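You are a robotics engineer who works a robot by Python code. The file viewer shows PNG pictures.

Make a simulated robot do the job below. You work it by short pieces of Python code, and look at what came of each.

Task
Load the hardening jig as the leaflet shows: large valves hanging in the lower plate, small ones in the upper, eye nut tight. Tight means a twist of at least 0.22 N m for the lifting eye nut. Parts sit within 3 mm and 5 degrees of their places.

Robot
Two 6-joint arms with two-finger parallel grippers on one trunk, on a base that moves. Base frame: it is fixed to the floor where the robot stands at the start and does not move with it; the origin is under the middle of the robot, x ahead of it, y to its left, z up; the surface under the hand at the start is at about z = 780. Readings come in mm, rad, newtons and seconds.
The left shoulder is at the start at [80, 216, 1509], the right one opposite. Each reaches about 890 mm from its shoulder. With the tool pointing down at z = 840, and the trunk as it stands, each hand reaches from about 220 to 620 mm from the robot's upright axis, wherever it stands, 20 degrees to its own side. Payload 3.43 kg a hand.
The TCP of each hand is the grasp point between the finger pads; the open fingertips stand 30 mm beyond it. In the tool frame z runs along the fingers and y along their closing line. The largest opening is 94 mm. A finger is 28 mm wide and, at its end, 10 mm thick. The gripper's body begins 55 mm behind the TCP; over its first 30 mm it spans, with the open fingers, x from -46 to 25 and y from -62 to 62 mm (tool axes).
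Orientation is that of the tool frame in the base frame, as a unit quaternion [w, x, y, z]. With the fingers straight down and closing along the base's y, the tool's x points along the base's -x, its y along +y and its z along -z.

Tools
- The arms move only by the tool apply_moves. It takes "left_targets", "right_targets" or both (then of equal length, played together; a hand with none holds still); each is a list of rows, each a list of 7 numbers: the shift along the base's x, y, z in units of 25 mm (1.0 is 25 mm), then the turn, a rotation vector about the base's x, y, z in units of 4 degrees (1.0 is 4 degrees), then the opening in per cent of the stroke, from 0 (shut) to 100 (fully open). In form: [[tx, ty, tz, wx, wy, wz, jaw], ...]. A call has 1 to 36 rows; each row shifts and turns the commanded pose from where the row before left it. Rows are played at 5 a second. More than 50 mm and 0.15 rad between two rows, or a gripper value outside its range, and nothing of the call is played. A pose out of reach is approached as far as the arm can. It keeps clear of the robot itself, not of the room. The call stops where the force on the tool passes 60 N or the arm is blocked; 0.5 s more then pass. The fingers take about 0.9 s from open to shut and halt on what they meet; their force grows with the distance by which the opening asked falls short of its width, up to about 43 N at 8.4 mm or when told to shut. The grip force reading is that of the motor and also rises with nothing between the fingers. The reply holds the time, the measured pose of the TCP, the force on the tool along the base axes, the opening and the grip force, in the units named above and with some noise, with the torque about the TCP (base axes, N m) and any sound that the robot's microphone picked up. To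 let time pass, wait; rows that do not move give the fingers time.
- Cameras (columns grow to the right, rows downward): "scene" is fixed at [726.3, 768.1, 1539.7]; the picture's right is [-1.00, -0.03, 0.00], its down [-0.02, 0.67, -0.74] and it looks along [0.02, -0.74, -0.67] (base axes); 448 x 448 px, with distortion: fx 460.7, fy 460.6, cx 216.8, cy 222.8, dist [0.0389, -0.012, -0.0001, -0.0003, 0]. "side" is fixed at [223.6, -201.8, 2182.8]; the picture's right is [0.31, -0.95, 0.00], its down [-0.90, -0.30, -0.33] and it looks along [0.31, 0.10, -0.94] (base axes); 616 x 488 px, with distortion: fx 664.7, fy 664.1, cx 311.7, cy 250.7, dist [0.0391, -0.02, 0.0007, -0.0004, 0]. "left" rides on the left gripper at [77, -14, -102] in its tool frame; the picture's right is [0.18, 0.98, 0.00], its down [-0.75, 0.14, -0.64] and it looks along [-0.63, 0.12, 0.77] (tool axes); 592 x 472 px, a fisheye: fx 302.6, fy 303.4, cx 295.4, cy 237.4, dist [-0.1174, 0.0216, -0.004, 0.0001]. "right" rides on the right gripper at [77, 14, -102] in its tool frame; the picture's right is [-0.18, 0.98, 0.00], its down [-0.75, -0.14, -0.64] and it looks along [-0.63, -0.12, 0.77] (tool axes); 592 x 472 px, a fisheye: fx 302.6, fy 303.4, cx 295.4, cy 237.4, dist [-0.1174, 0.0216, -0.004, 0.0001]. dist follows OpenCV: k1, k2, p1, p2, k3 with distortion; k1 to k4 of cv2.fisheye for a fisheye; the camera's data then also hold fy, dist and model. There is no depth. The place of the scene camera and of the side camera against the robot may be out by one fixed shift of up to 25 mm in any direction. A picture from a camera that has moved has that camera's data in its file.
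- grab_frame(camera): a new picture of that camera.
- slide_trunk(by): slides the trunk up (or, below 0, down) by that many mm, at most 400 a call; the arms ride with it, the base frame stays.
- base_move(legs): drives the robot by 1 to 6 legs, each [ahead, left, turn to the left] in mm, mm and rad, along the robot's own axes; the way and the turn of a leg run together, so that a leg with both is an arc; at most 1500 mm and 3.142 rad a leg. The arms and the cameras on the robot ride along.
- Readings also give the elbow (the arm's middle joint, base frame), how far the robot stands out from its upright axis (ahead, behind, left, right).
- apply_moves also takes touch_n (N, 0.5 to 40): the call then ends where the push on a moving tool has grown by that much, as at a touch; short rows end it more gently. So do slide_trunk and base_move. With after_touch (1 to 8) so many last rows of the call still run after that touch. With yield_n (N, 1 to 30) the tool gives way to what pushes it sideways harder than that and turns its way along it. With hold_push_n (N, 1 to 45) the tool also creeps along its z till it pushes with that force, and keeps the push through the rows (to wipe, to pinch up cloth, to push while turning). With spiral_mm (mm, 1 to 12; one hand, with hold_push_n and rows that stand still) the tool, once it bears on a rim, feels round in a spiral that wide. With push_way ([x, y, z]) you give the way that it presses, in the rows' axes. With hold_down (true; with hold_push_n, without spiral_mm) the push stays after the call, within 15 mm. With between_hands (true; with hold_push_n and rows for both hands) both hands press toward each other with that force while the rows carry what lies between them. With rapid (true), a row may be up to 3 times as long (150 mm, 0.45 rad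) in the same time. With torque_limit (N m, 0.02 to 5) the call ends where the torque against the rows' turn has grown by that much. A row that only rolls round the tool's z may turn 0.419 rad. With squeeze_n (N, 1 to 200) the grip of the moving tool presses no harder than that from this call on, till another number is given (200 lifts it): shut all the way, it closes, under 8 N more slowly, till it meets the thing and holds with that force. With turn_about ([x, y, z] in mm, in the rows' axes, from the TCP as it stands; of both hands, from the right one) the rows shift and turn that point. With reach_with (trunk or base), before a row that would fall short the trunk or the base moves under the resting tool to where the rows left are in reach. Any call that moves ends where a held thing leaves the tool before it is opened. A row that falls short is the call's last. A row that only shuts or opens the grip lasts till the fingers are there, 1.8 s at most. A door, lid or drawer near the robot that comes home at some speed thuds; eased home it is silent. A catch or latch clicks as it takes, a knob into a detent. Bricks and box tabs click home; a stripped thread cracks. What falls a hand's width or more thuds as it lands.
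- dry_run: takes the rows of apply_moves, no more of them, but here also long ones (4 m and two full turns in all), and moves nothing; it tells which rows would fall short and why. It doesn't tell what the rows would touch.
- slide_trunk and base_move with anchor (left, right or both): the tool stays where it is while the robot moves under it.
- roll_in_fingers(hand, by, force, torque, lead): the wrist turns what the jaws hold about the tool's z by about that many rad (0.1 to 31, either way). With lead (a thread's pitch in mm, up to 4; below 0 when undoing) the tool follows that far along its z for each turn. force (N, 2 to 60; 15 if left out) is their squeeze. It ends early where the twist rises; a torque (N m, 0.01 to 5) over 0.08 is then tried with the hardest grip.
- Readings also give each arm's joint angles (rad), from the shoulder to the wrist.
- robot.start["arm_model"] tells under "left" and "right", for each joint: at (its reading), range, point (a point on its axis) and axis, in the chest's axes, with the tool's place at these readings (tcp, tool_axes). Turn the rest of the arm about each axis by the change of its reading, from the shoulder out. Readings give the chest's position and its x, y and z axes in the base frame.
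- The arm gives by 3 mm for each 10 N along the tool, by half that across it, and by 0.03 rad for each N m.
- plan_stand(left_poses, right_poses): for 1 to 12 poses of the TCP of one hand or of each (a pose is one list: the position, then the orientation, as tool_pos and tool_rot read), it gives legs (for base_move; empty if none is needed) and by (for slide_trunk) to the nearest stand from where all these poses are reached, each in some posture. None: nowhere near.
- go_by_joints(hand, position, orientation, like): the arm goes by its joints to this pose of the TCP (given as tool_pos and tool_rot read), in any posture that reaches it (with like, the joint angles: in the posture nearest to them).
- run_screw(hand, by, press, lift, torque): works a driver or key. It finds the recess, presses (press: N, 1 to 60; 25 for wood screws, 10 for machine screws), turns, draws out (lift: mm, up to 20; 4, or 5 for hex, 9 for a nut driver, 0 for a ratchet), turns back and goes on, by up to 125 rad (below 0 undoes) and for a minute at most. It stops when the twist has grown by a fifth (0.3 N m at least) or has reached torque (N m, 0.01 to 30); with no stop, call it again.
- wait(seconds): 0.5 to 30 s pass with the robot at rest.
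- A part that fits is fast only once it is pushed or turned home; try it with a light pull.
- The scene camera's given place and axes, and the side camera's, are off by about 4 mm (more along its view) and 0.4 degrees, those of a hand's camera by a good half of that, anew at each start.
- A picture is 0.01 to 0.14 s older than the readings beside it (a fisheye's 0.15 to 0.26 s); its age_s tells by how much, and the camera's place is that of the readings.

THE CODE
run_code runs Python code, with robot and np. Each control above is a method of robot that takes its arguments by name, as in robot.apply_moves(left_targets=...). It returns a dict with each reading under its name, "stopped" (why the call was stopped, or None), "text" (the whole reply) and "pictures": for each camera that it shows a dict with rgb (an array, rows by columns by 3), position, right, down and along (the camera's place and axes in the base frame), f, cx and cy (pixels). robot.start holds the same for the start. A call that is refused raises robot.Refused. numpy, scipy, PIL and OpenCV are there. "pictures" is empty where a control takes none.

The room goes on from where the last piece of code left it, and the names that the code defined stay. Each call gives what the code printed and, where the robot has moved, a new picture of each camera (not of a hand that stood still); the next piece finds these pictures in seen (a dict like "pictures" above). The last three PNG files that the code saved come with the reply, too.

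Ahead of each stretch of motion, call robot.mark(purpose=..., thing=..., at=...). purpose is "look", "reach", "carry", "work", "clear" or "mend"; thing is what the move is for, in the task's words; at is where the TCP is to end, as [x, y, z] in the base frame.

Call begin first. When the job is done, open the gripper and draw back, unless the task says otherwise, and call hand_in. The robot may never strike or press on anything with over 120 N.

Request:
begin()

```text
The code runs in /workdir/runs/start0.
clock: 0.0
left_tool_pos: [515.3, 247.7, 1055.0]
left_tool_rot: [0.0, 0.001, 1.0, 0.0]
left_force: [0.7, 0.8, -0.4]
left_torque: [0.02, -0.02, -0.01]
left_grip_width: 93.9
left_finger_force: 0.0
left_joint angles: [0.073, 0.262, 0.0, 1.716, 0.0, -1.979, -0.073]
left_elbow: [205.8, 225.3, 1168.5]
right_tool_pos: [528.6, -262.2, 1054.7]
right_tool_rot: [0.0, 0.001, 1.0, 0.001]
right_force: [-0.2, -0.7, 0.7]
right_torque: [0.01, 0.02, -0.02]
right_grip_width: 93.9
right_finger_force: 0.1
right_joint angles: [0.105, 0.304, 0.0, 1.656, 0.0, -1.96, -0.105]
right_elbow: [223.5, -232.7, 1173.6]
trunk travel left (down, up): [-840.0, 0.0]
robot x, y, heading: [1.2, 2.5, -0.001]
stands out: [575.0, 332.0, 310.0, 325.0]
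chest position: [-0.2, -0.6, 1507.8]
chest axes: [[1.0, 0.0, -0.0002], [0.0, 1.0, 0.0], [0.0002, 0.0, 1.0]]
at 0 s; pictures: scene, right, left, side
```

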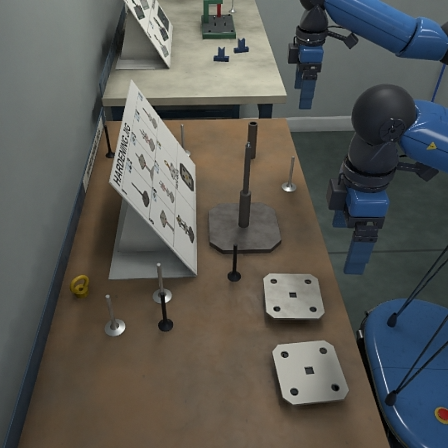

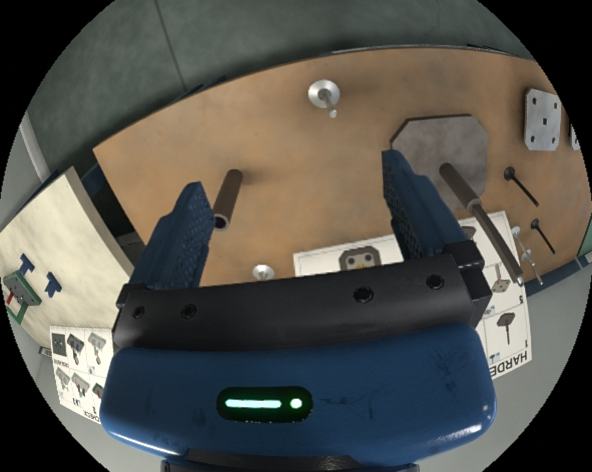

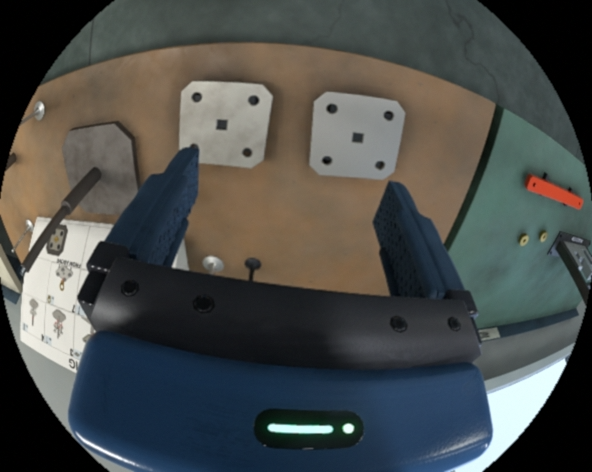

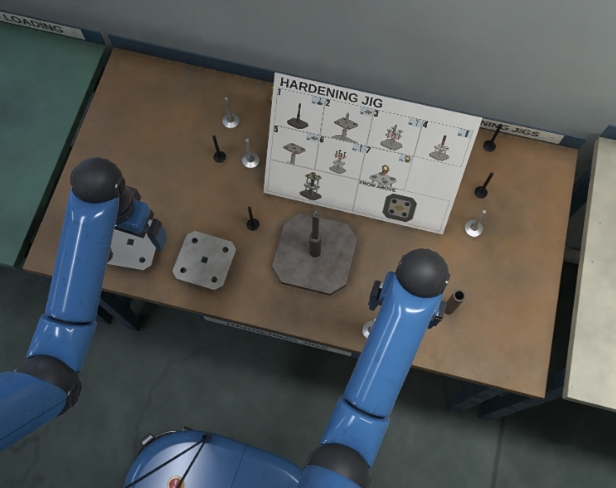

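```python
from PIL import Image
import cv2, json
S=robot.start
print(S.keys())
for k,v in S.items():
    if k not in('pictures','text'): print(k,v)
P=S['pictures']
for k,v in P.items():
    print(k,{a:(b if a!='rgb' else b.shape) for a,b in v.items()})
def crop(img,box,s,name):
    im=Image.fromarray(img).crop(box); im=im.resize((int(im.width*s),int(im.height*s)),Image.LANCZOS); im.save(name)
crop(P['side']['rgb'],(255,60,495,245),5,'a.png')
crop(P['scene']['rgb'],(50,70,370,420),3.5,'b.png')
```

```text
dict_keys(['stopped', 'text', 'clock', 'left_tool_pos', 'left_tool_rot', 'left_force', 'left_torque', 'left_grip_width', 'left_finger_force', 'left_joint angles', 'left_elbow', 'right_tool_pos', 'right_tool_rot', 'right_force', 'right_torque', 'right_grip_width', 'right_finger_force', 'right_joint angles', 'right_elbow', 'trunk travel left (down, up)', 'robot x, y, heading', 'stands out', 'chest position', 'chest axes', 'pictures', 'arm_model'])
stopped None
clock 0.0
left_tool_pos [515.3, 247.7, 1055.0]
left_tool_rot [0.0, 0.001, 1.0, 0.0]
left_force [0.7, 0.8, -0.4]
left_torque [0.02, -0.02, -0.01]
left_grip_width 93.9
left_finger_force 0.0
left_joint angles [0.073, 0.262, 0.0, 1.716, 0.0, -1.979, -0.073]
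left_elbow [205.8, 225.3, 1168.5]
right_tool_pos [528.6, -262.2, 1054.7]
right_tool_rot [0.0, 0.001, 1.0, 0.001]
right_force [-0.2, -0.7, 0.7]
right_torque [0.01, 0.02, -0.02]
right_grip_width 93.9
right_finger_force 0.1
right_joint angles [0.105, 0.304, 0.0, 1.656, 0.0, -1.96, -0.105]
right_elbow [223.5, -232.7, 1173.6]
trunk travel left (down, up) [-840.0, 0.0]
robot x, y, heading [1.2, 2.5, -0.001]
stands out [575.0, 332.0, 310.0, 325.0]
chest position [-0.2, -0.6, 1507.8]
chest axes [[1.0, 0.0, -0.0002], [0.0, 1.0, 0.0], [0.0002, 0.0, 1.0]]
arm_model {'left': {'at': [0.07383, 0.2618, 0.0, 1.71653, 0.0, -1.97833, -0.07383], 'range': [[-1.8675, 1.8675], [-1.15192, 2.16421], [0.0, 0.0], [0.03491, 2.56563], [-2.86234, 2.86234], [-2.00713, 2.00713], [-3.00197, 3.00197]], 'point': [[79.6, 215.6, 102.1], [79.6, 215.6, 0.2], [107.7, 217.7, -104.8], [208.9, 225.2, -340.2], [316.6, 233.2, -333.9], [514.3, 247.8, -248.3], [514.3, 247.8, -318.3]], 'axis': [[-0.0002, 0.0, 1.0], [0.0738, -0.9973, 0.0], [0.0, 0.0, 0.0], [0.0738, -0.9973, 0.0], [-0.9155, -0.0678, -0.3966], [0.0739, -0.9973, 0.0], [-0.0002, 0.0, 1.0]], 'slides': [False, False, False, False, False, False, False], 'tcp': [514.4, 247.8, -453.3], 'tool_axes': [[-1.0, 0.0, -0.0002], [0.0, 1.0, 0.0], [0.0002, 0.0, -1.0]]}, 'right': {'at': [0.10507, 0.30369, 0.0, 1.65597, -0.00017, -1.95966, -0.10507], 'range': [[-1.8675, 1.8675], [-1.15192, 2.16421], [0.0, 0.0], [0.03491, 2.56563], [-2.86234, 2.86234], [-2.00713, 2.00713], [-3.00197, 3.00197]], 'point': [[79.6, -215.6, 102.1], [79.6, -215.6, 0.2], [112.0, -219.0, -103.5], [222.7, -230.7, -334.5], [330.1, -242.0, -330.2], [528.8, -263.0, -248.3], [528.8, -263.0, -318.3]], 'axis': [[0.0002, 0.0, -1.0], [-0.1048, -0.9945, 0.0], [0.0, 0.0, 0.0], [-0.1048, -0.9945, 0.0], [0.9202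, -0.097, 0.3794], [-0.1048, -0.9945, 0.0001], [0.0002, -0.0001, -1.0]], 'slides': [False, False, False, False, False, False, False], 'tcp': [528.9, -263.0, -453.3], 'tool_axes': [[-1.0, 0.0, -0.0002], [0.0, 1.0, -0.0001], [0.0002, -0.0001, -1.0]]}}
scene {'position': array([ 726.3,  768.1, 1539.7]), 'right': array([-0.9996, -0.0274,  0.    ]), 'down': array([-0.0183,  0.6687, -0.7433]), 'along': array([ 0.0203, -0.7431, -0.6689]), 'f': 460.7, 'cx': 216.8, 'cy': 222.8, 'fy': 460.6, 'dist': array([ 0.0389, -0.012 , -0.0001, -0.0003,  0.    ]), 'model': 'radial', 'age_s': 0.08, 'rgb': (448, 448, 3)}
right {'position': array([ 453.9, -249.1, 1156.3]), 'right': array([ 1.845e-01,  9.828e-01, -5.000e-04]), 'down': array([ 0.7542, -0.1412,  0.6412]), 'along': array([ 0.6301, -0.1187, -0.7673]), 'f': 302.6, 'cx': 295.4, 'cy': 237.4, 'fy': 303.4, 'dist': array([-1.174e-01,  2.160e-02, -4.000e-03,  1.000e-04]), 'model': 'fisheye', 'age_s': 0.26, 'rgb': (472, 592, 3)}
left {'position': array([ 438.2,  232.2, 1156.4]), 'right': array([-1.845e-01,  9.828e-01, -5.000e-04]), 'down': array([0.7538, 0.1418, 0.6415]), 'along': array([ 0.6307,  0.1179, -0.767 ]), 'f': 302.6, 'cx': 295.4, 'cy': 237.4, 'fy': 303.4, 'dist': array([-1.174e-01,  2.160e-02, -4.000e-03,  1.000e-04]), 'model': 'fisheye', 'age_s': 0.183, 'rgb': (472, 592, 3)}
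side {'position': array([ 223.6, -201.8, 2182.8]), 'right': array([ 0.3146, -0.9492,  0.    ]), 'down': array([-0.8966, -0.2971, -0.3284]), 'along': array([ 0.3117,  0.1033, -0.9445]), 'f': 664.7, 'cx': 311.7, 'cy': 250.7, 'fy': 664.1, 'dist': array([ 0.0391, -0.02  ,  0.0007, -0.0004,  0.    ]), 'model': 'radial', 'age_s': 0.093, 'rgb': (488, 616, 3)}
at 0 s; pictures: a.png, b.png
```

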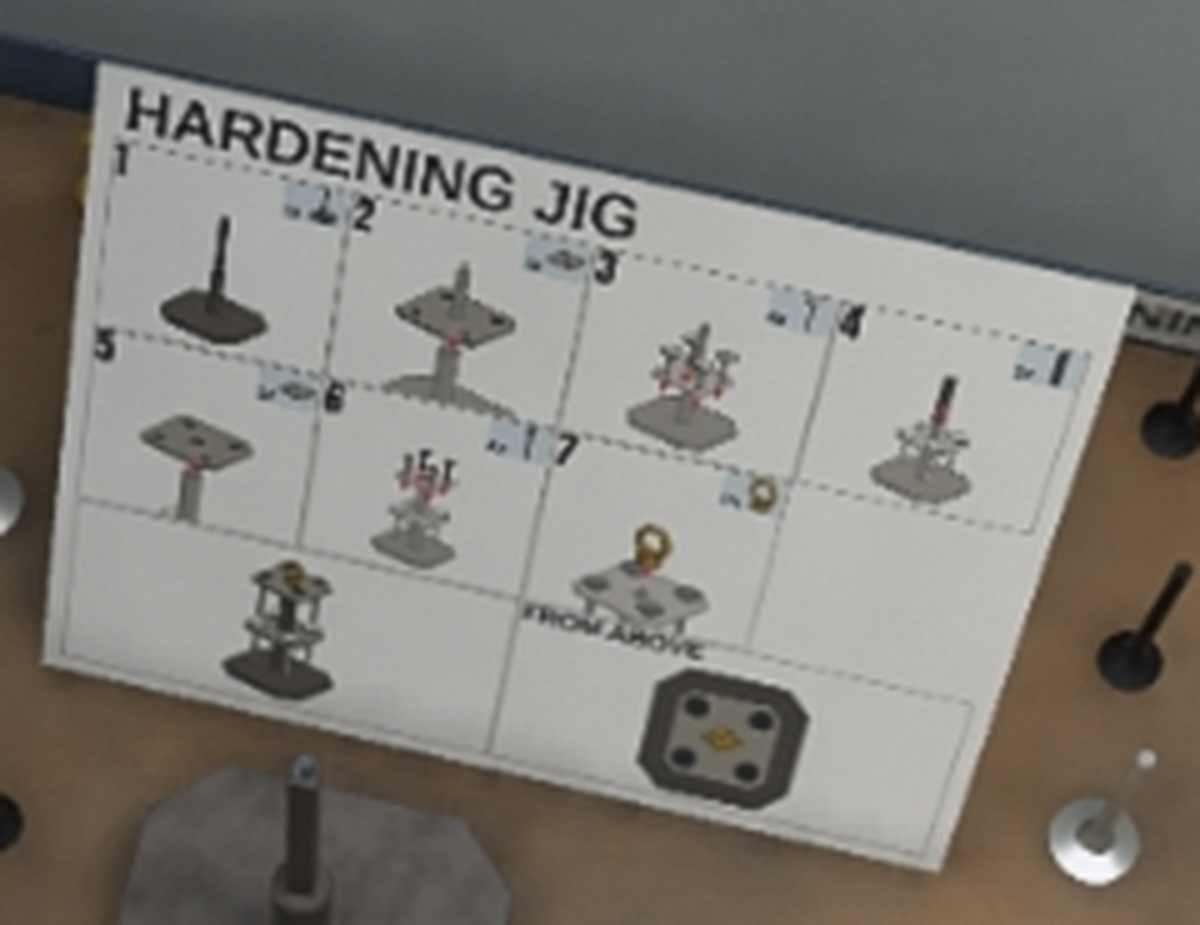

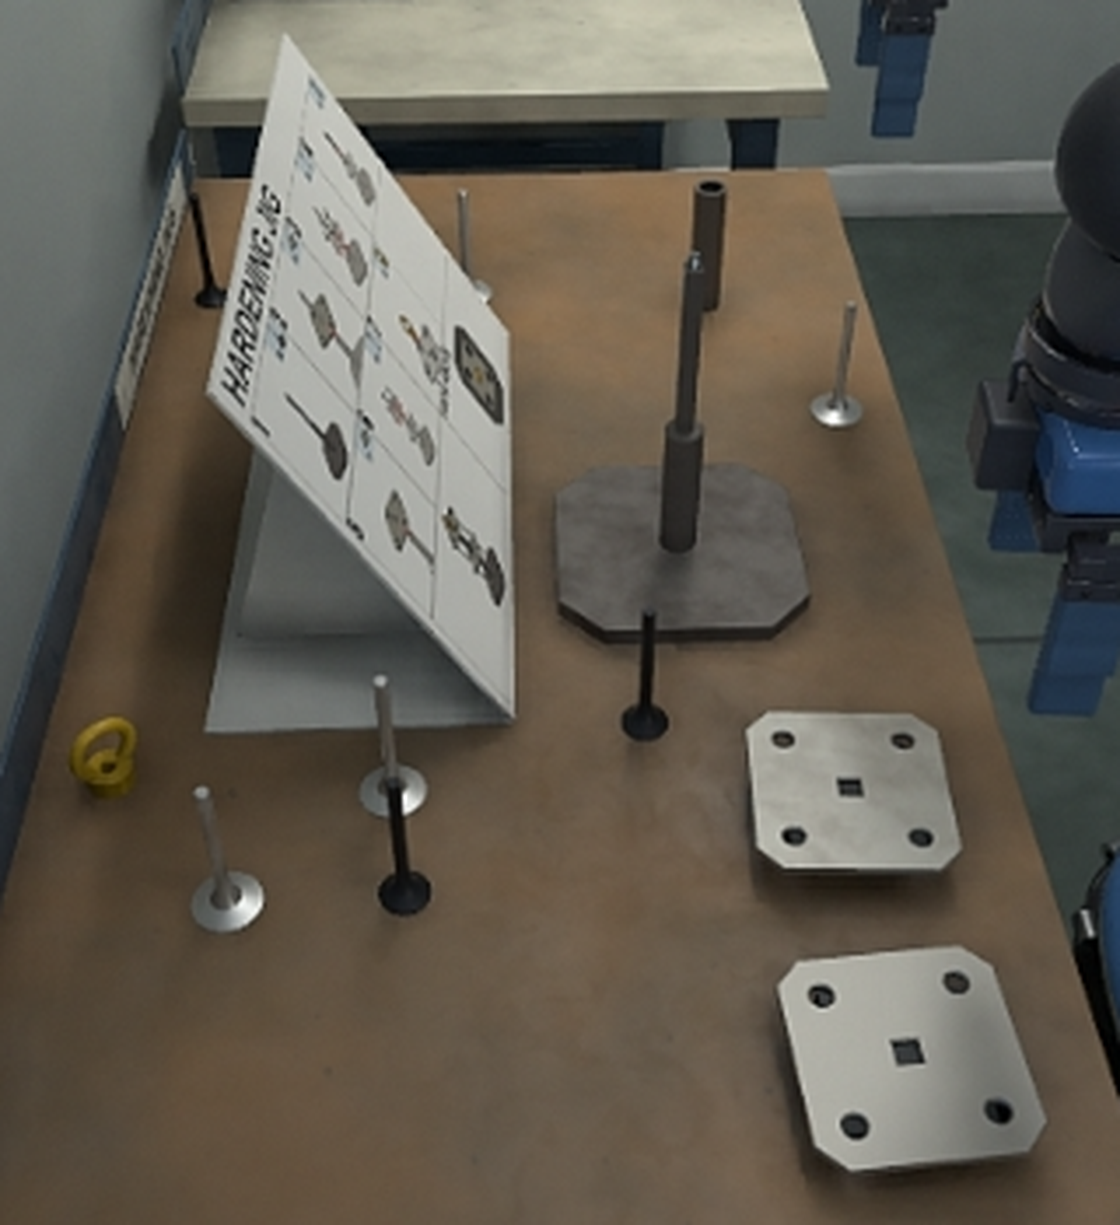

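```python
from scipy.spatial.transform import Rotation as Rot
from scipy.optimize import least_squares
def grab(cam,n=1):
    ims=[]
    for i in range(n):
        r=robot.grab_frame(camera=cam)
        p=r['pictures'][cam]; ims.append(p['rgb'].astype(np.float32))
    p=dict(p); p['rgbf']=np.mean(ims,0); p['rgb']=np.clip(p['rgbf']+.5,0,255).astype(np.uint8); p['r']=r
    return p
def camR(p):
    R=np.array([p['right'],p['down'],p['along']]); u,s,vt=np.linalg.svd(R); return u@vt
def proj(p,X):
    X=np.atleast_2d(np.array(X,float)); c=(X-p['position'])@camR(p).T
    d=p['dist']
    if p['model']=='fisheye':
        r=np.hypot(c[:,0],c[:,1]); th=np.arctan2(r,c[:,2])
        td=th*(1+d[0]*th**2+d[1]*th**4+d[2]*th**6+d[3]*th**8)
        x=td*c[:,0]/np.maximum(r,1e-9); y=td*c[:,1]/np.maximum(r,1e-9)
    else:
        a=c[:,0]/c[:,2]; b=c[:,1]/c[:,2]; r2=a*a+b*b; k=1+d[0]*r2+d[1]*r2**2+d[4]*r2**3
        x=a*k+2*d[2]*a*b+d[3]*(r2+2*a*a); y=b*k+d[2]*(r2+2*b*b)+2*d[3]*a*b
    return np.stack([p['f']*x+p['cx'],p['fy']*y+p['cy']],1)
def ray(p,uv):
    uv=np.atleast_2d(np.array(uv,float)); K=np.array([[p['f'],0,p['cx']],[0,p['fy'],p['cy']],[0,0,1]])
    d=p['dist']
    if p['model']=='fisheye':
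        x=(uv[:,0]-p['cx'])/p['f']; y=(uv[:,1]-p['cy'])/p['fy']; td=np.hypot(x,y); th=td.copy()
        for i in range(30):
            f=th*(1+d[0]*th**2+d[1]*th**4+d[2]*th**6+d[3]*th**8)-td
            th-=f/(1+3*d[0]*th**2+5*d[1]*th**4+7*d[2]*th**6+9*d[3]*th**8)
        c=np.stack([np.sin(th)*x/np.maximum(td,1e-9),np.sin(th)*y/np.maximum(td,1e-9),np.cos(th)],1)
    else:
        n=cv2.undistortPoints(uv.reshape(-1,1,2),K,np.array(d)).reshape(-1,2); c=np.c_[n,np.ones(len(n))]
    w=c@camR(p); return w/np.linalg.norm(w,axis=1)[:,None]
def onz(p,uv,z):
    r=ray(p,uv); t=(z-p['position'][2])/r[:,2]; return p['position']+r*t[:,None]
def tri(obs):
    A=np.zeros((3,3));b=np.zeros(3);L=[]
    for p,uv in obs:
        r=ray(p,uv)[0]; M=np.eye(3)-np.outer(r,r); A+=M; b+=M@p['position']; L.append((M,p['position']))
    X=np.linalg.solve(A,b); return X,[round(float(np.linalg.norm(M@(X-o))),1) for M,o in L]
from PIL import ImageDraw
def zoom(p,box,s,name=None,pts=None,gamma=1.0,grid=10,lines=None):
    img=p['rgb'] if isinstance(p,dict) else p
    if gamma!=1: 
        src=p.get('rgbf',img) if isinstance(p,dict) else img
        img=(255*(src/255.)**gamma).astype(np.uint8)
    box=[int(b) for b in box]
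    im=Image.fromarray(img).crop(box); im=im.resize((int(im.width*s),int(im.height*s)),Image.BICUBIC)
    d=ImageDraw.Draw(im)
    T=lambda u,v:((u-box[0]+.5)*s,(v-box[1]+.5)*s)
    if grid:
        for u in range((box[0]//grid+1)*grid,box[2],grid):
            x=T(u,0)[0]; d.line([(x,0),(x,6)],fill=(255,255,0)); d.text((x-8,7),str(u),fill=(255,255,0))
        for v in range((box[1]//grid+1)*grid,box[3],grid):
            y=T(0,v)[1]; d.line([(0,y),(6,y)],fill=(255,255,0)); d.text((8,y-5),str(v),fill=(255,255,0))
    if pts is not None:
        for u,v in pts:
            x,y=T(u,v); d.ellipse([x-1.5,y-1.5,x+1.5,y+1.5],fill=(255,0,0))
    if lines is not None:
        for L in lines:
            d.line([T(u,v) for u,v in L],fill=(0,255,0),width=1)
    if name: im.save(name)
    return im
np.set_printoptions(precision=2,suppress=True,linewidth=150)
A={c:grab(c,8) for c in ['scene','side','left','right']}
print(A['side']['r']['clock'])
zoom(A['side'],(90,80,370,310),4.5,'a.png',grid=20)
zoom(A['left'],(20,60,420,300),3.5,'b.png',grid=20)
zoom(A['right'],(190,60,592,310),3.5,'c.png',grid=20)
```

```text
Traceback (most recent call last):
  File "code2", line 68, in <module>
    print(A['side']['r']['clock'])
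          ~~~~~~~~~~~~~~^^^^^^^^^
KeyError: 'clock'
at 0 s; pictures: none, as the robot has not moved
```

```python
print(A['side']['r'].keys(),A['side']['r']['text'])
zoom(A['side'],(90,80,370,310),4.5,'a.png',grid=20)
zoom(A['left'],(20,60,420,300),3.5,'b.png',grid=20)
zoom(A['right'],(190,60,592,310),3.5,'c.png',grid=20)
```

```text
dict_keys(['stopped', 'text', 'taken', 'pictures']) taken
at 0 s; pictures: a.png, b.png, c.png
```

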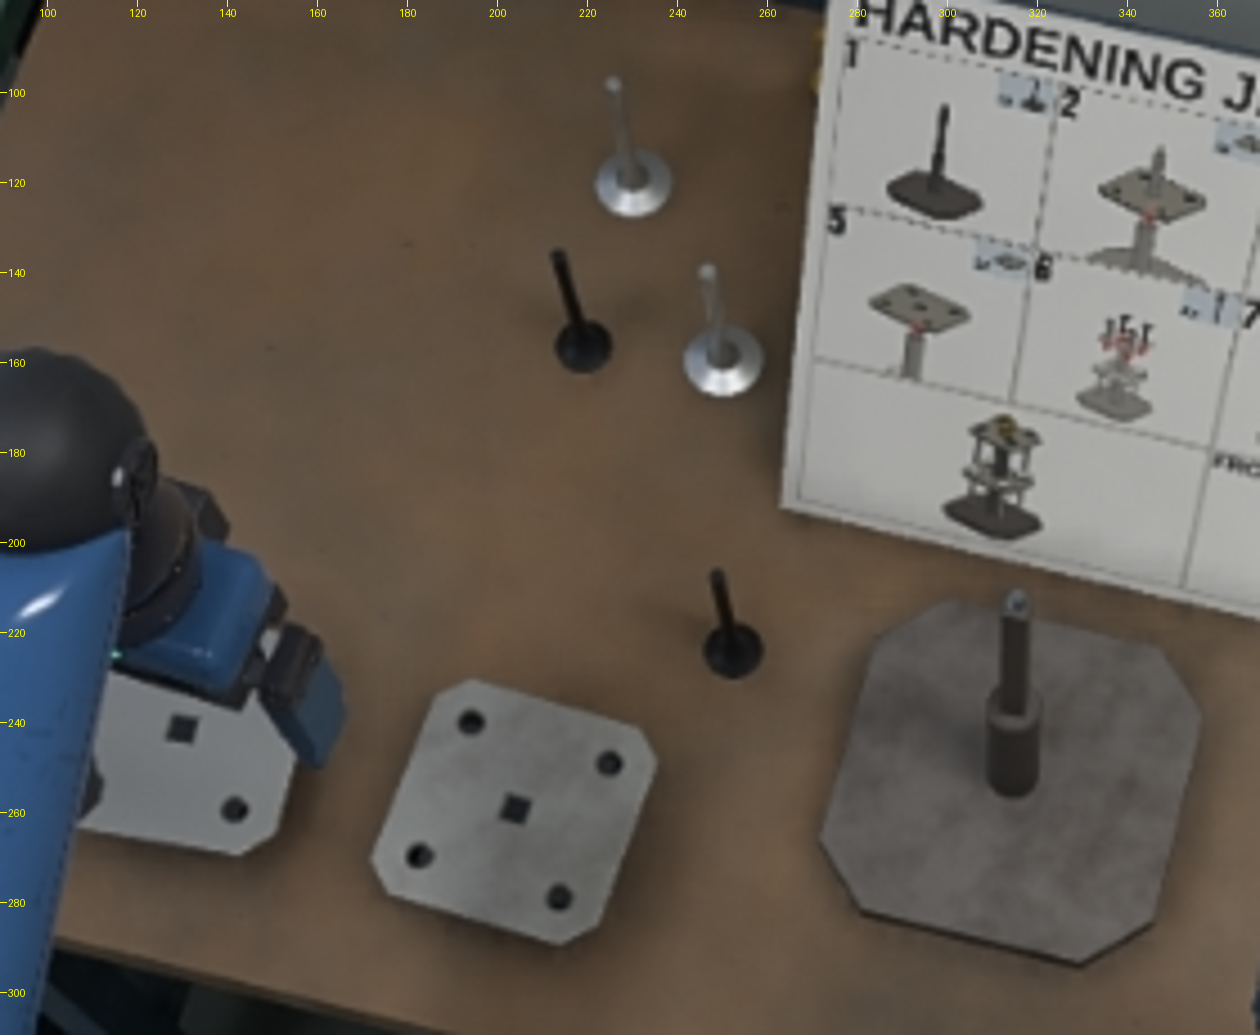

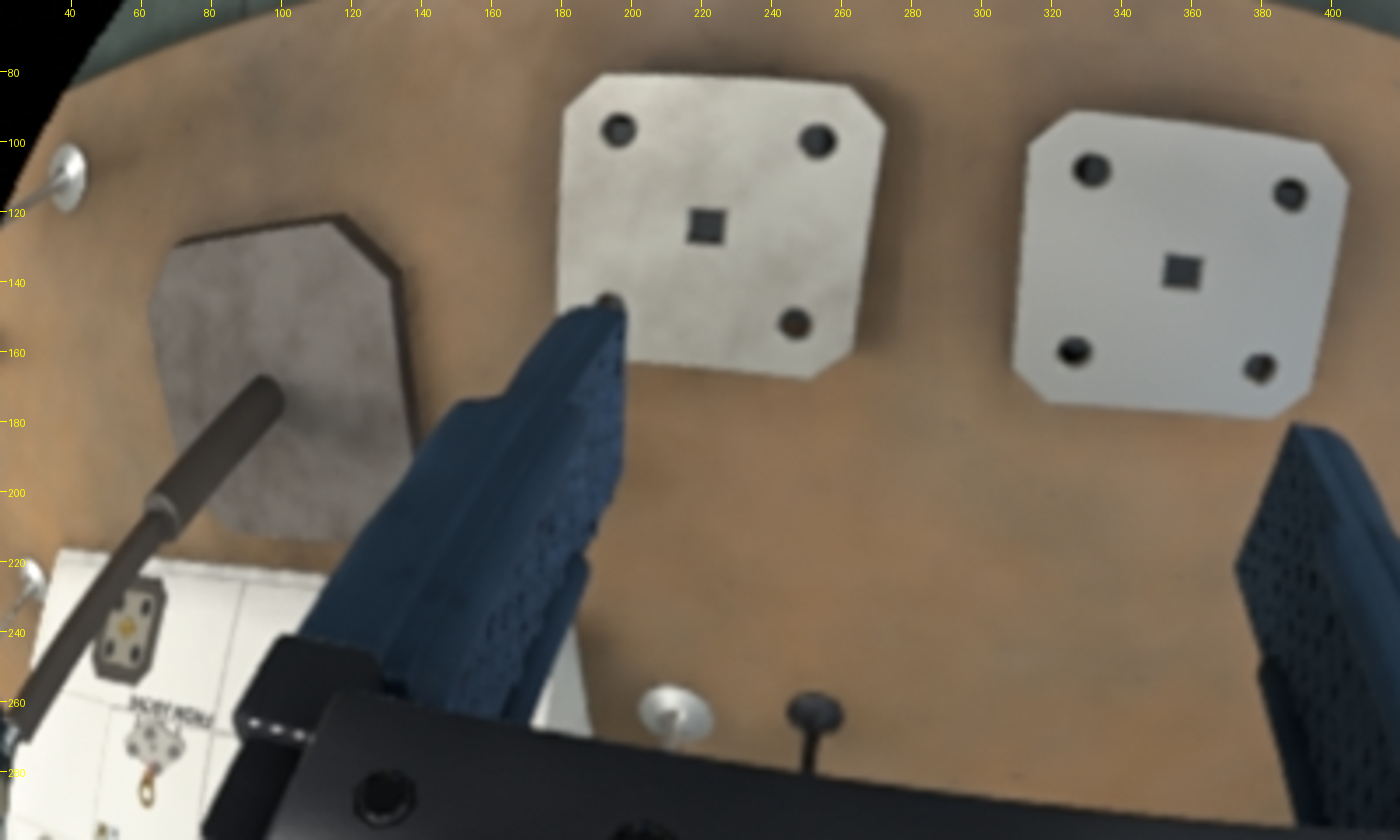

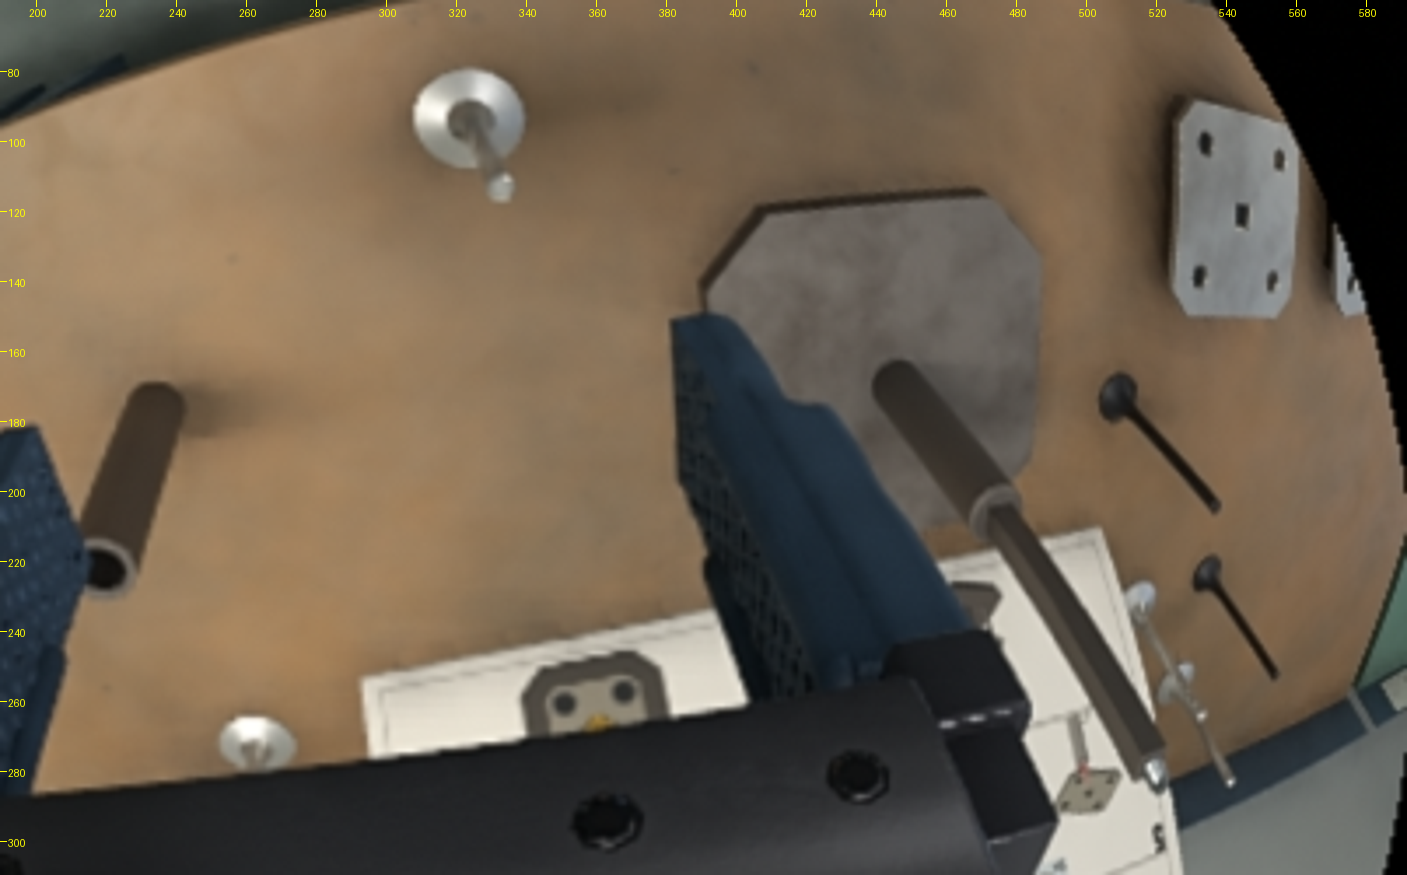

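```python
zoom(A['scene'],(245,255,365,420),7,'a.png',gamma=.7)
zoom(A['scene'],(195,105,315,295),6,'b.png',gamma=.7)
zoom(A['side'],(340,105,530,350),5,'c.png',gamma=.7)
```

```text
at 0 s; pictures: a.png, b.png, c.png
```

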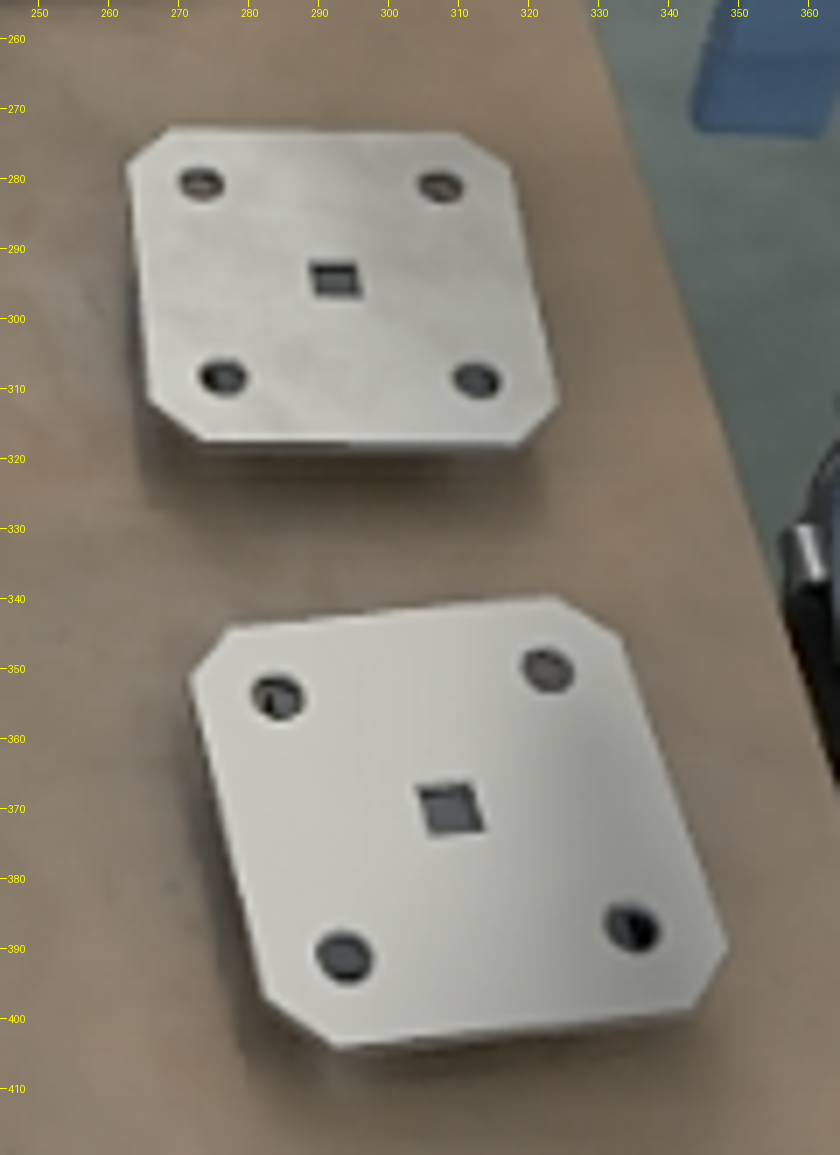

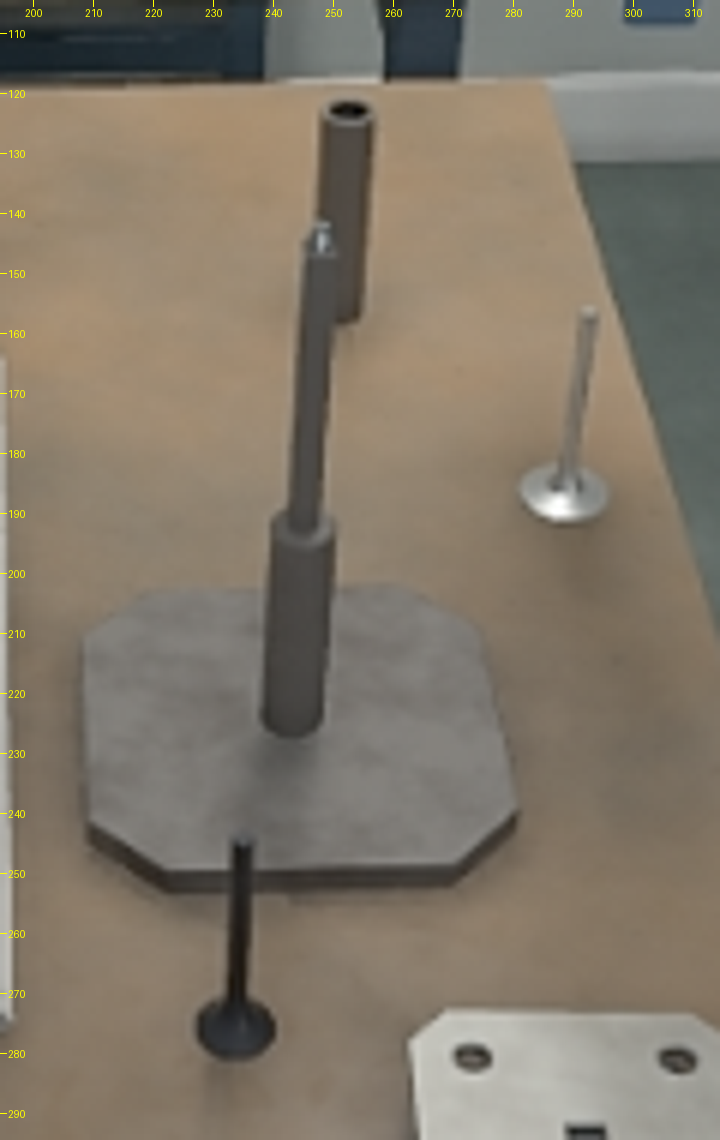

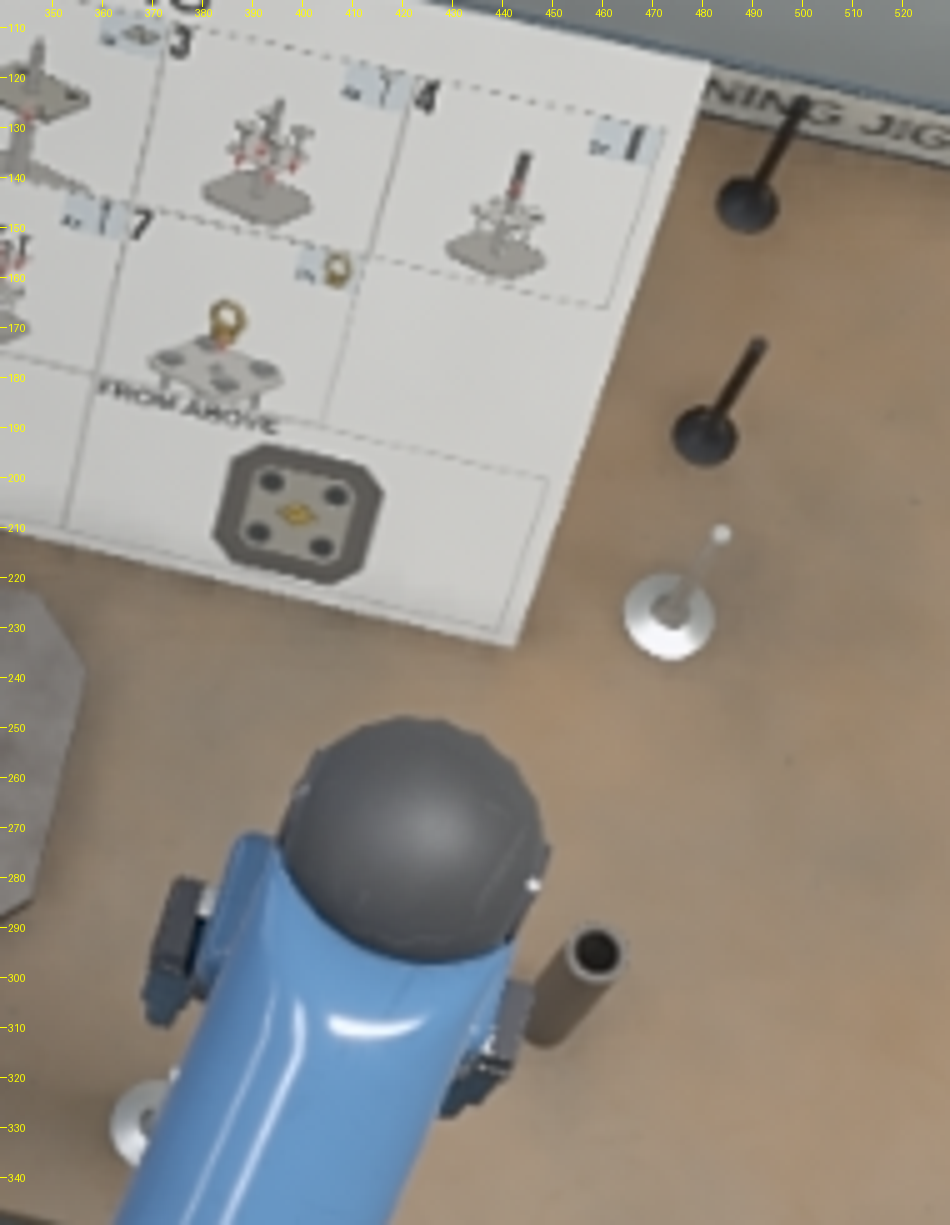

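```python
OBS=[]
def add(p,cam,d,sig=0.5):
    for k,uv in d.items(): OBS.append((p,cam,k,np.array(uv,float),sig))
add(A['side'],'side',dict(Ac=(203.7,259.1),Afp=(193.9,239.9),Afm=(224.8,249.1),Anp=(182.6,269.7),Anm=(213.7,278.8),Bc=(129.7,241.5),Bnm=(141.5,259.5),
 L1t=(225.7,98.2),L1b=(230.2,120.2),S1t=(213.5,136.2),S1b=(219.1,156.4),L2t=(246.6,139.7),L2b=(250.2,159.5),S2t=(248.8,207.1),S2b=(252.4,223.9),Pt=(315.5,212.4),
 S4t=(499.7,124.9),S4b=(488.9,145.5),L3t=(483.9,211.3),L3b=(473.3,227.7),Tt=(458.7,294.9)))
add(A['scene'],'scene',dict(Ac=(292.4,294.4),Afm=(273.2,280.8),Anm=(307.4,281.2),Afp=(276.4,308.4),Anp=(312.6,308.8),Bc=(308.8,370.1),Bfm=(284.1,354.1),Bnm=(322.8,350.2),Bfp=(293.6,391.2),Bnp=(334.8,387.1),
 Tt=(252.5,122.8),Pt=(248,142.2),L4t=(292.7,156.7),L4b=(288.5,186.7),S2t=(235,244.5),S2b=(233.8,275.8),L2t=(158.1,264.1),L1t=(107.2,296.1),L1b=(114.6,327.2),L2b=(161.8,295.5),S1b=(164.9,324.4),L3t=(181.8,124.6),S4b=(109.5,154.4),S4t=(104.6,125.8)))
add(A['left'],'left',dict(Ac=(221.2,124.4),Anm=(196.1,96.6),Anp=(252.9,99.8),Afp=(246.6,151.8),Bc=(357.2,137.2),Bnm=(331.2,108.1),Bnp=(388.1,114.9),Bfm=(326.4,159.8),Bfp=(379.5,164.6),L2b=(212.6,262.9),S1b=(252.4,263.2),L4b=(38.9,109.8)))
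add(A['right'],'right',dict(L4b=(323.5,93.2),L4t=(332.6,112.9),Tt=(219.5,221.8),L3b=(262.9,271.8),Pt=(520.9,284.4),S2b=(508.9,172.9),S2t=(536.9,204.6),Ac=(544.4,120.9),Anm=(533.8,100.4),Anp=(554.9,105.2),Afm=(532.1,138.4),Afp=(552.9,139.5),S1b=(534.4,223.5),S1t=(554.1,252.9),L2t=(532.9,264.1),L1t=(541.2,282.9)))
CAMS=['scene','side','left','right']
COR={c:np.zeros(6) for c in CAMS}
def corr(p,cam,c=None):
    c=COR[cam] if c is None else c
    if 'raw' in p: p=p['raw']
    R=camR(p); q=dict(p); q['raw']=p
    q['position']=p['position']+R.T@c[:3]
    R2=(R.T@Rot.from_rotvec(c[3:]).as_matrix()).T
    q['right'],q['down'],q['along']=R2
    return q
def bundle(extra=None,verbose=True):
    global PTS
    keys=sorted({o[2] for o in OBS})
    keys=[k for k in keys if sum(o[2]==k for o in OBS)>1]
    X0=np.array([tri([(corr(o[0],o[1]),o[3]) for o in OBS if o[2]==k])[0] for k in keys])
    groups={}
    for o in OBS:
        if o[2] in keys: groups.setdefault(id(o[0]),[]).append(o)
    def res(x):
        C={c:x[6*i:6*i+6] for i,c in enumerate(CAMS)}; sh=x[24:27]; X=x[27:].reshape(-1,3); r=[]
        for g in groups.values():
            q=corr(g[0][0],g[0][1],C[g[0][1]])
            uv=proj(q,X[[keys.index(o[2]) for o in g]])
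            r.append(((uv-np.array([o[3] for o in g]))/np.array([o[4] for o in g])[:,None]).ravel())
        for c in ['scene','side']:
            r.append((C[c][:3]-camR(A[c])@sh)/np.array([3,3,5])); r.append(C[c][3:]/0.005)
        for c in ['left','right']:
            r.append(C[c][:3]/np.array([1.5,1.5,2.5])); r.append(C[c][3:]/0.003)
        r.append(sh/12)
        if extra: r.append(np.array(extra(dict(zip(keys,X)),C)))
        return np.concatenate(r)
    x0=np.r_[np.concatenate([COR[c] for c in CAMS]),0,0,0,X0.ravel()]
    s=least_squares(res,x0,loss='soft_l1',x_scale='jac')
    for i,c in enumerate(CAMS): COR[c]=s.x[6*i:6*i+6].copy()
    PTS=dict(zip(keys,s.x[27:].reshape(-1,3)))
    if verbose:
        print('cost',s.cost,'shift',s.x[24:27])
        for c in CAMS: print(c,COR[c][:3],np.degrees(COR[c][3:]))
        for k in keys: print(k,PTS[k],[(o[1][:2],round(float(np.linalg.norm(proj(corr(o[0],o[1]),PTS[k])[0]-o[3])),1)) for o in OBS if o[2]==k])
def ex(X,C):
    zb=np.array([X[k][2] for k in X if k[0] in 'LS' and k[-1]=='b'])
    r=list((zb-zb.mean())/.7)
    for k in X:
        if k[0] in 'LS' and k[-1]=='b' and k[:2]+'t' in X: r+=list((X[k]-X[k[:2]+'t'])[:2]/.7)
    return r
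bundle(ex)
```

```text
cost 8.868186076542708 shift [-14.95   0.6    2.85]
scene [15.25 -1.9  -3.34] [-0.13  0.32 -0.19]
side [-5.51 12.6  -6.63] [-0.2   0.12  0.03]
left [0.03 0.21 4.1 ] [-0.12  0.06 -0.03]
right [-0.25 -0.08 -2.28] [-0.09 -0.03 -0.09]
Ac [567.58 163.23 803.09] [('si', 0.2), ('sc', 0.2), ('le', 0.3), ('ri', 0.3)]
Afm [604.04 127.98 802.78] [('si', 0.1), ('sc', 0.0), ('ri', 0.1)]
Afp [602.31 200.   803.02] [('si', 0.2), ('sc', 0.1), ('le', 0.0), ('ri', 0.2)]
Anm [532.36 126.47 802.85] [('si', 0.2), ('sc', 0.1), ('le', 0.1), ('ri', 0.1)]
Anp [530.8  198.38 803.04] [('si', 0.1), ('sc', 0.1), ('le', 0.1), ('ri', 0.1)]
Bc [555.06 332.84 803.32] [('si', 0.2), ('sc', 0.0), ('le', 0.1)]
Bfm [595.66 302.27 802.99] [('sc', 0.1), ('le', 0.1)]
Bfp [585.7  373.37 803.55] [('sc', 0.1), ('le', 0.1)]
Bnm [524.54 291.88 803.35] [('si', 0.2), ('sc', 0.1), ('le', 0.1)]
Bnp [514.35 363.43 803.33] [('sc', 0.1), ('le', 0.1)]
L1b [921.07 236.54 778.92] [('si', 0.2), ('sc', 0.1)]
L1t [921.14 236.47 875.49] [('si', 0.2), ('sc', 0.1), ('ri', 0.1)]
L2b [837.44 155.22 778.93] [('si', 0.3), ('sc', 0.1), ('le', 0.3)]
L2t [837.47 155.3  876.09] [('si', 0.0), ('sc', 0.1), ('ri', 0.1)]
L3b [ 835.1  -381.59  778.74] [('si', 0.1), ('ri', 0.3)]
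L3t [ 835.24 -381.53  874.73] [('si', 0.3), ('sc', 0.2)]
L4b [ 537.22 -229.22  778.86] [('sc', 0.1), ('le', 0.1), ('ri', 0.1)]
L4t [ 537.32 -229.01  875.94] [('sc', 0.1), ('ri', 0.1)]
Pt [ 663.83  -60.62 1023.06] [('si', 0.3), ('sc', 0.3), ('ri', 0.3)]
S1b [822.56 227.54 778.95] [('si', 0.2), ('sc', 0.3), ('le', 0.1), ('ri', 0.1)]
S1t [822.52 227.47 876.92] [('si', 0.2), ('ri', 0.1)]
S2b [686.72  95.79 778.9 ] [('si', 0.1), ('sc', 0.3), ('ri', 0.1)]
S2t [686.98  95.79 876.53] [('si', 0.2), ('sc', 0.3), ('ri', 0.2)]
S4b [1049.85 -366.26  778.84] [('si', 0.3), ('sc', 0.4)]
S4t [1049.84 -366.2   873.94] [('si', 0.1), ('sc', 0.1)]
Tt [ 636.26 -373.29  887.63] [('si', 0.4), ('sc', 0.4), ('ri', 0.4)]
at 0 s; pictures: none, as the robot has not moved
```

```python
C={c:corr(A[c],c) for c in CAMS}
def rect(p,o,ex_,ey_,w,h,s,gamma=1,tick=10):
    # plane view: centre o, image right = ex_, image up = ey_
    o,ex_,ey_=[np.array(a,float) for a in (o,ex_,ey_)]
    W,H=int(w*s),int(h*s)
    a=(np.arange(W)+.5)/s-w/2; b=h/2-(np.arange(H)+.5)/s
    X=o+a[None,:,None]*ex_+b[:,None,None]*ey_
    uv=proj(p,X.reshape(-1,3)).reshape(H,W,2).astype(np.float32)
    im=cv2.remap(p.get('rgbf',p['rgb']).astype(np.float32),uv[...,0],uv[...,1],cv2.INTER_CUBIC)
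    im=Image.fromarray((255*np.clip(im/255,0,1)**gamma).astype(np.uint8)); d=ImageDraw.Draw(im)
    for t in range(-int(w/2//tick)*tick,int(w/2)+1,tick):
        x=(t+w/2)*s; d.line([(x,0),(x,6)],fill=(255,255,0)); d.text((x-6,7),str(t),fill=(255,255,0))
    for t in range(-int(h/2//tick)*tick,int(h/2)+1,tick):
        y=(h/2-t)*s; d.line([(0,y),(6,y)],fill=(255,255,0)); d.text((8,y-5),str(t),fill=(255,255,0))
    d.line([(W/2-4,H/2),(W/2+4,H/2)],fill=(255,0,0)); d.line([(W/2,H/2-4),(W/2,H/2+4)],fill=(255,0,0))
    return im
def top(p,o,w,s,**k): return rect(p,o,(0,-1,0),(1,0,0),w,w,s,**k)
def elev(p,o,w,h,s,**k):
    d=np.array(o,float)-p['position']; d[2]=0; d/=np.linalg.norm(d)
    return rect(p,o,np.cross(d,[0,0,1]),(0,0,1),w,h,s,**k)
def hcat(ims,name):
    W=sum(i.width for i in ims);H=max(i.height for i in ims); o=Image.new('RGB',(W,H));x=0
    for i in ims: o.paste(i,(x,0)); x+=i.width
    if name:o.save(name)
    return o
hcat([top(C['left'],PTS['Ac'],140,5),top(C['left'],PTS['Bc'],140,5)],'a.png')
o=(663.8,-60.6,900)
hcat([elev(C[c],o,60,270,4,gamma=.6) for c in ['right','left','scene']]+[elev(C['right'],(636.3,-373.3,900),60,270,4,gamma=.6),elev(C['scene'],(636.3,-373.3,900),60,270,4,gamma=.6)],'b.png')
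print('nut',onz(C['scene'],[(81,293)],777))
n=onz(C['scene'],[(81,293.5)],777)[0]
hcat([elev(C['scene'],(921.1,236.5,830),60,140,6,gamma=.7),elev(C['scene'],(686.8,95.8,830),60,140,6,gamma=.6),elev(C['right'],(686.8,95.8,830),60,140,6,gamma=.6),elev(C['scene'],(n[0],n[1],830),70,140,6,gamma=.7)],'c.png')
print('leaflet',onz(C['side'],[(262.8,192),(442,233.5)],778), onz(C['scene'],[(197,275),(196,165),(109,278.5)],778))
print(tri([(C['side'],(274.5,72)),(C['scene'],(109,182))]),tri([(C['side'],(481.5,117)),(C['scene'],(131.5,79.5))]))
print('table',onz(C['side'],[(113,48),(577,150),(546,396),(23,268)],777))
print('S3',onz(C['side'],[(480.5,191.7)],779),onz(C['side'],[(491.3,173.3)],876))
```

```text
nut [[1008.58  151.4   777.  ]]
leaflet [[ 769.16  100.22  778.  ]
 [ 799.85 -318.04  778.  ]] [[ 766.96   94.97  778.  ]
 [ 793.81 -323.31  778.  ]
 [ 957.6   110.64  778.  ]]
(array([ 918.43,  109.6 , 1040.49]), [0.2, 0.2]) (array([ 946.61, -307.27, 1040.63]), [1.7, 1.7])
table [[1020.03  583.8   777.  ]
 [1102.73 -565.21  777.  ]
 [ 518.83 -612.71  777.  ]
 [ 431.    539.44  777.  ]]
S3 [[ 926.83 -375.86  779.  ]] [[ 926.93 -375.63  876.  ]]
at 0 s; pictures: a.png, b.png, c.png
```

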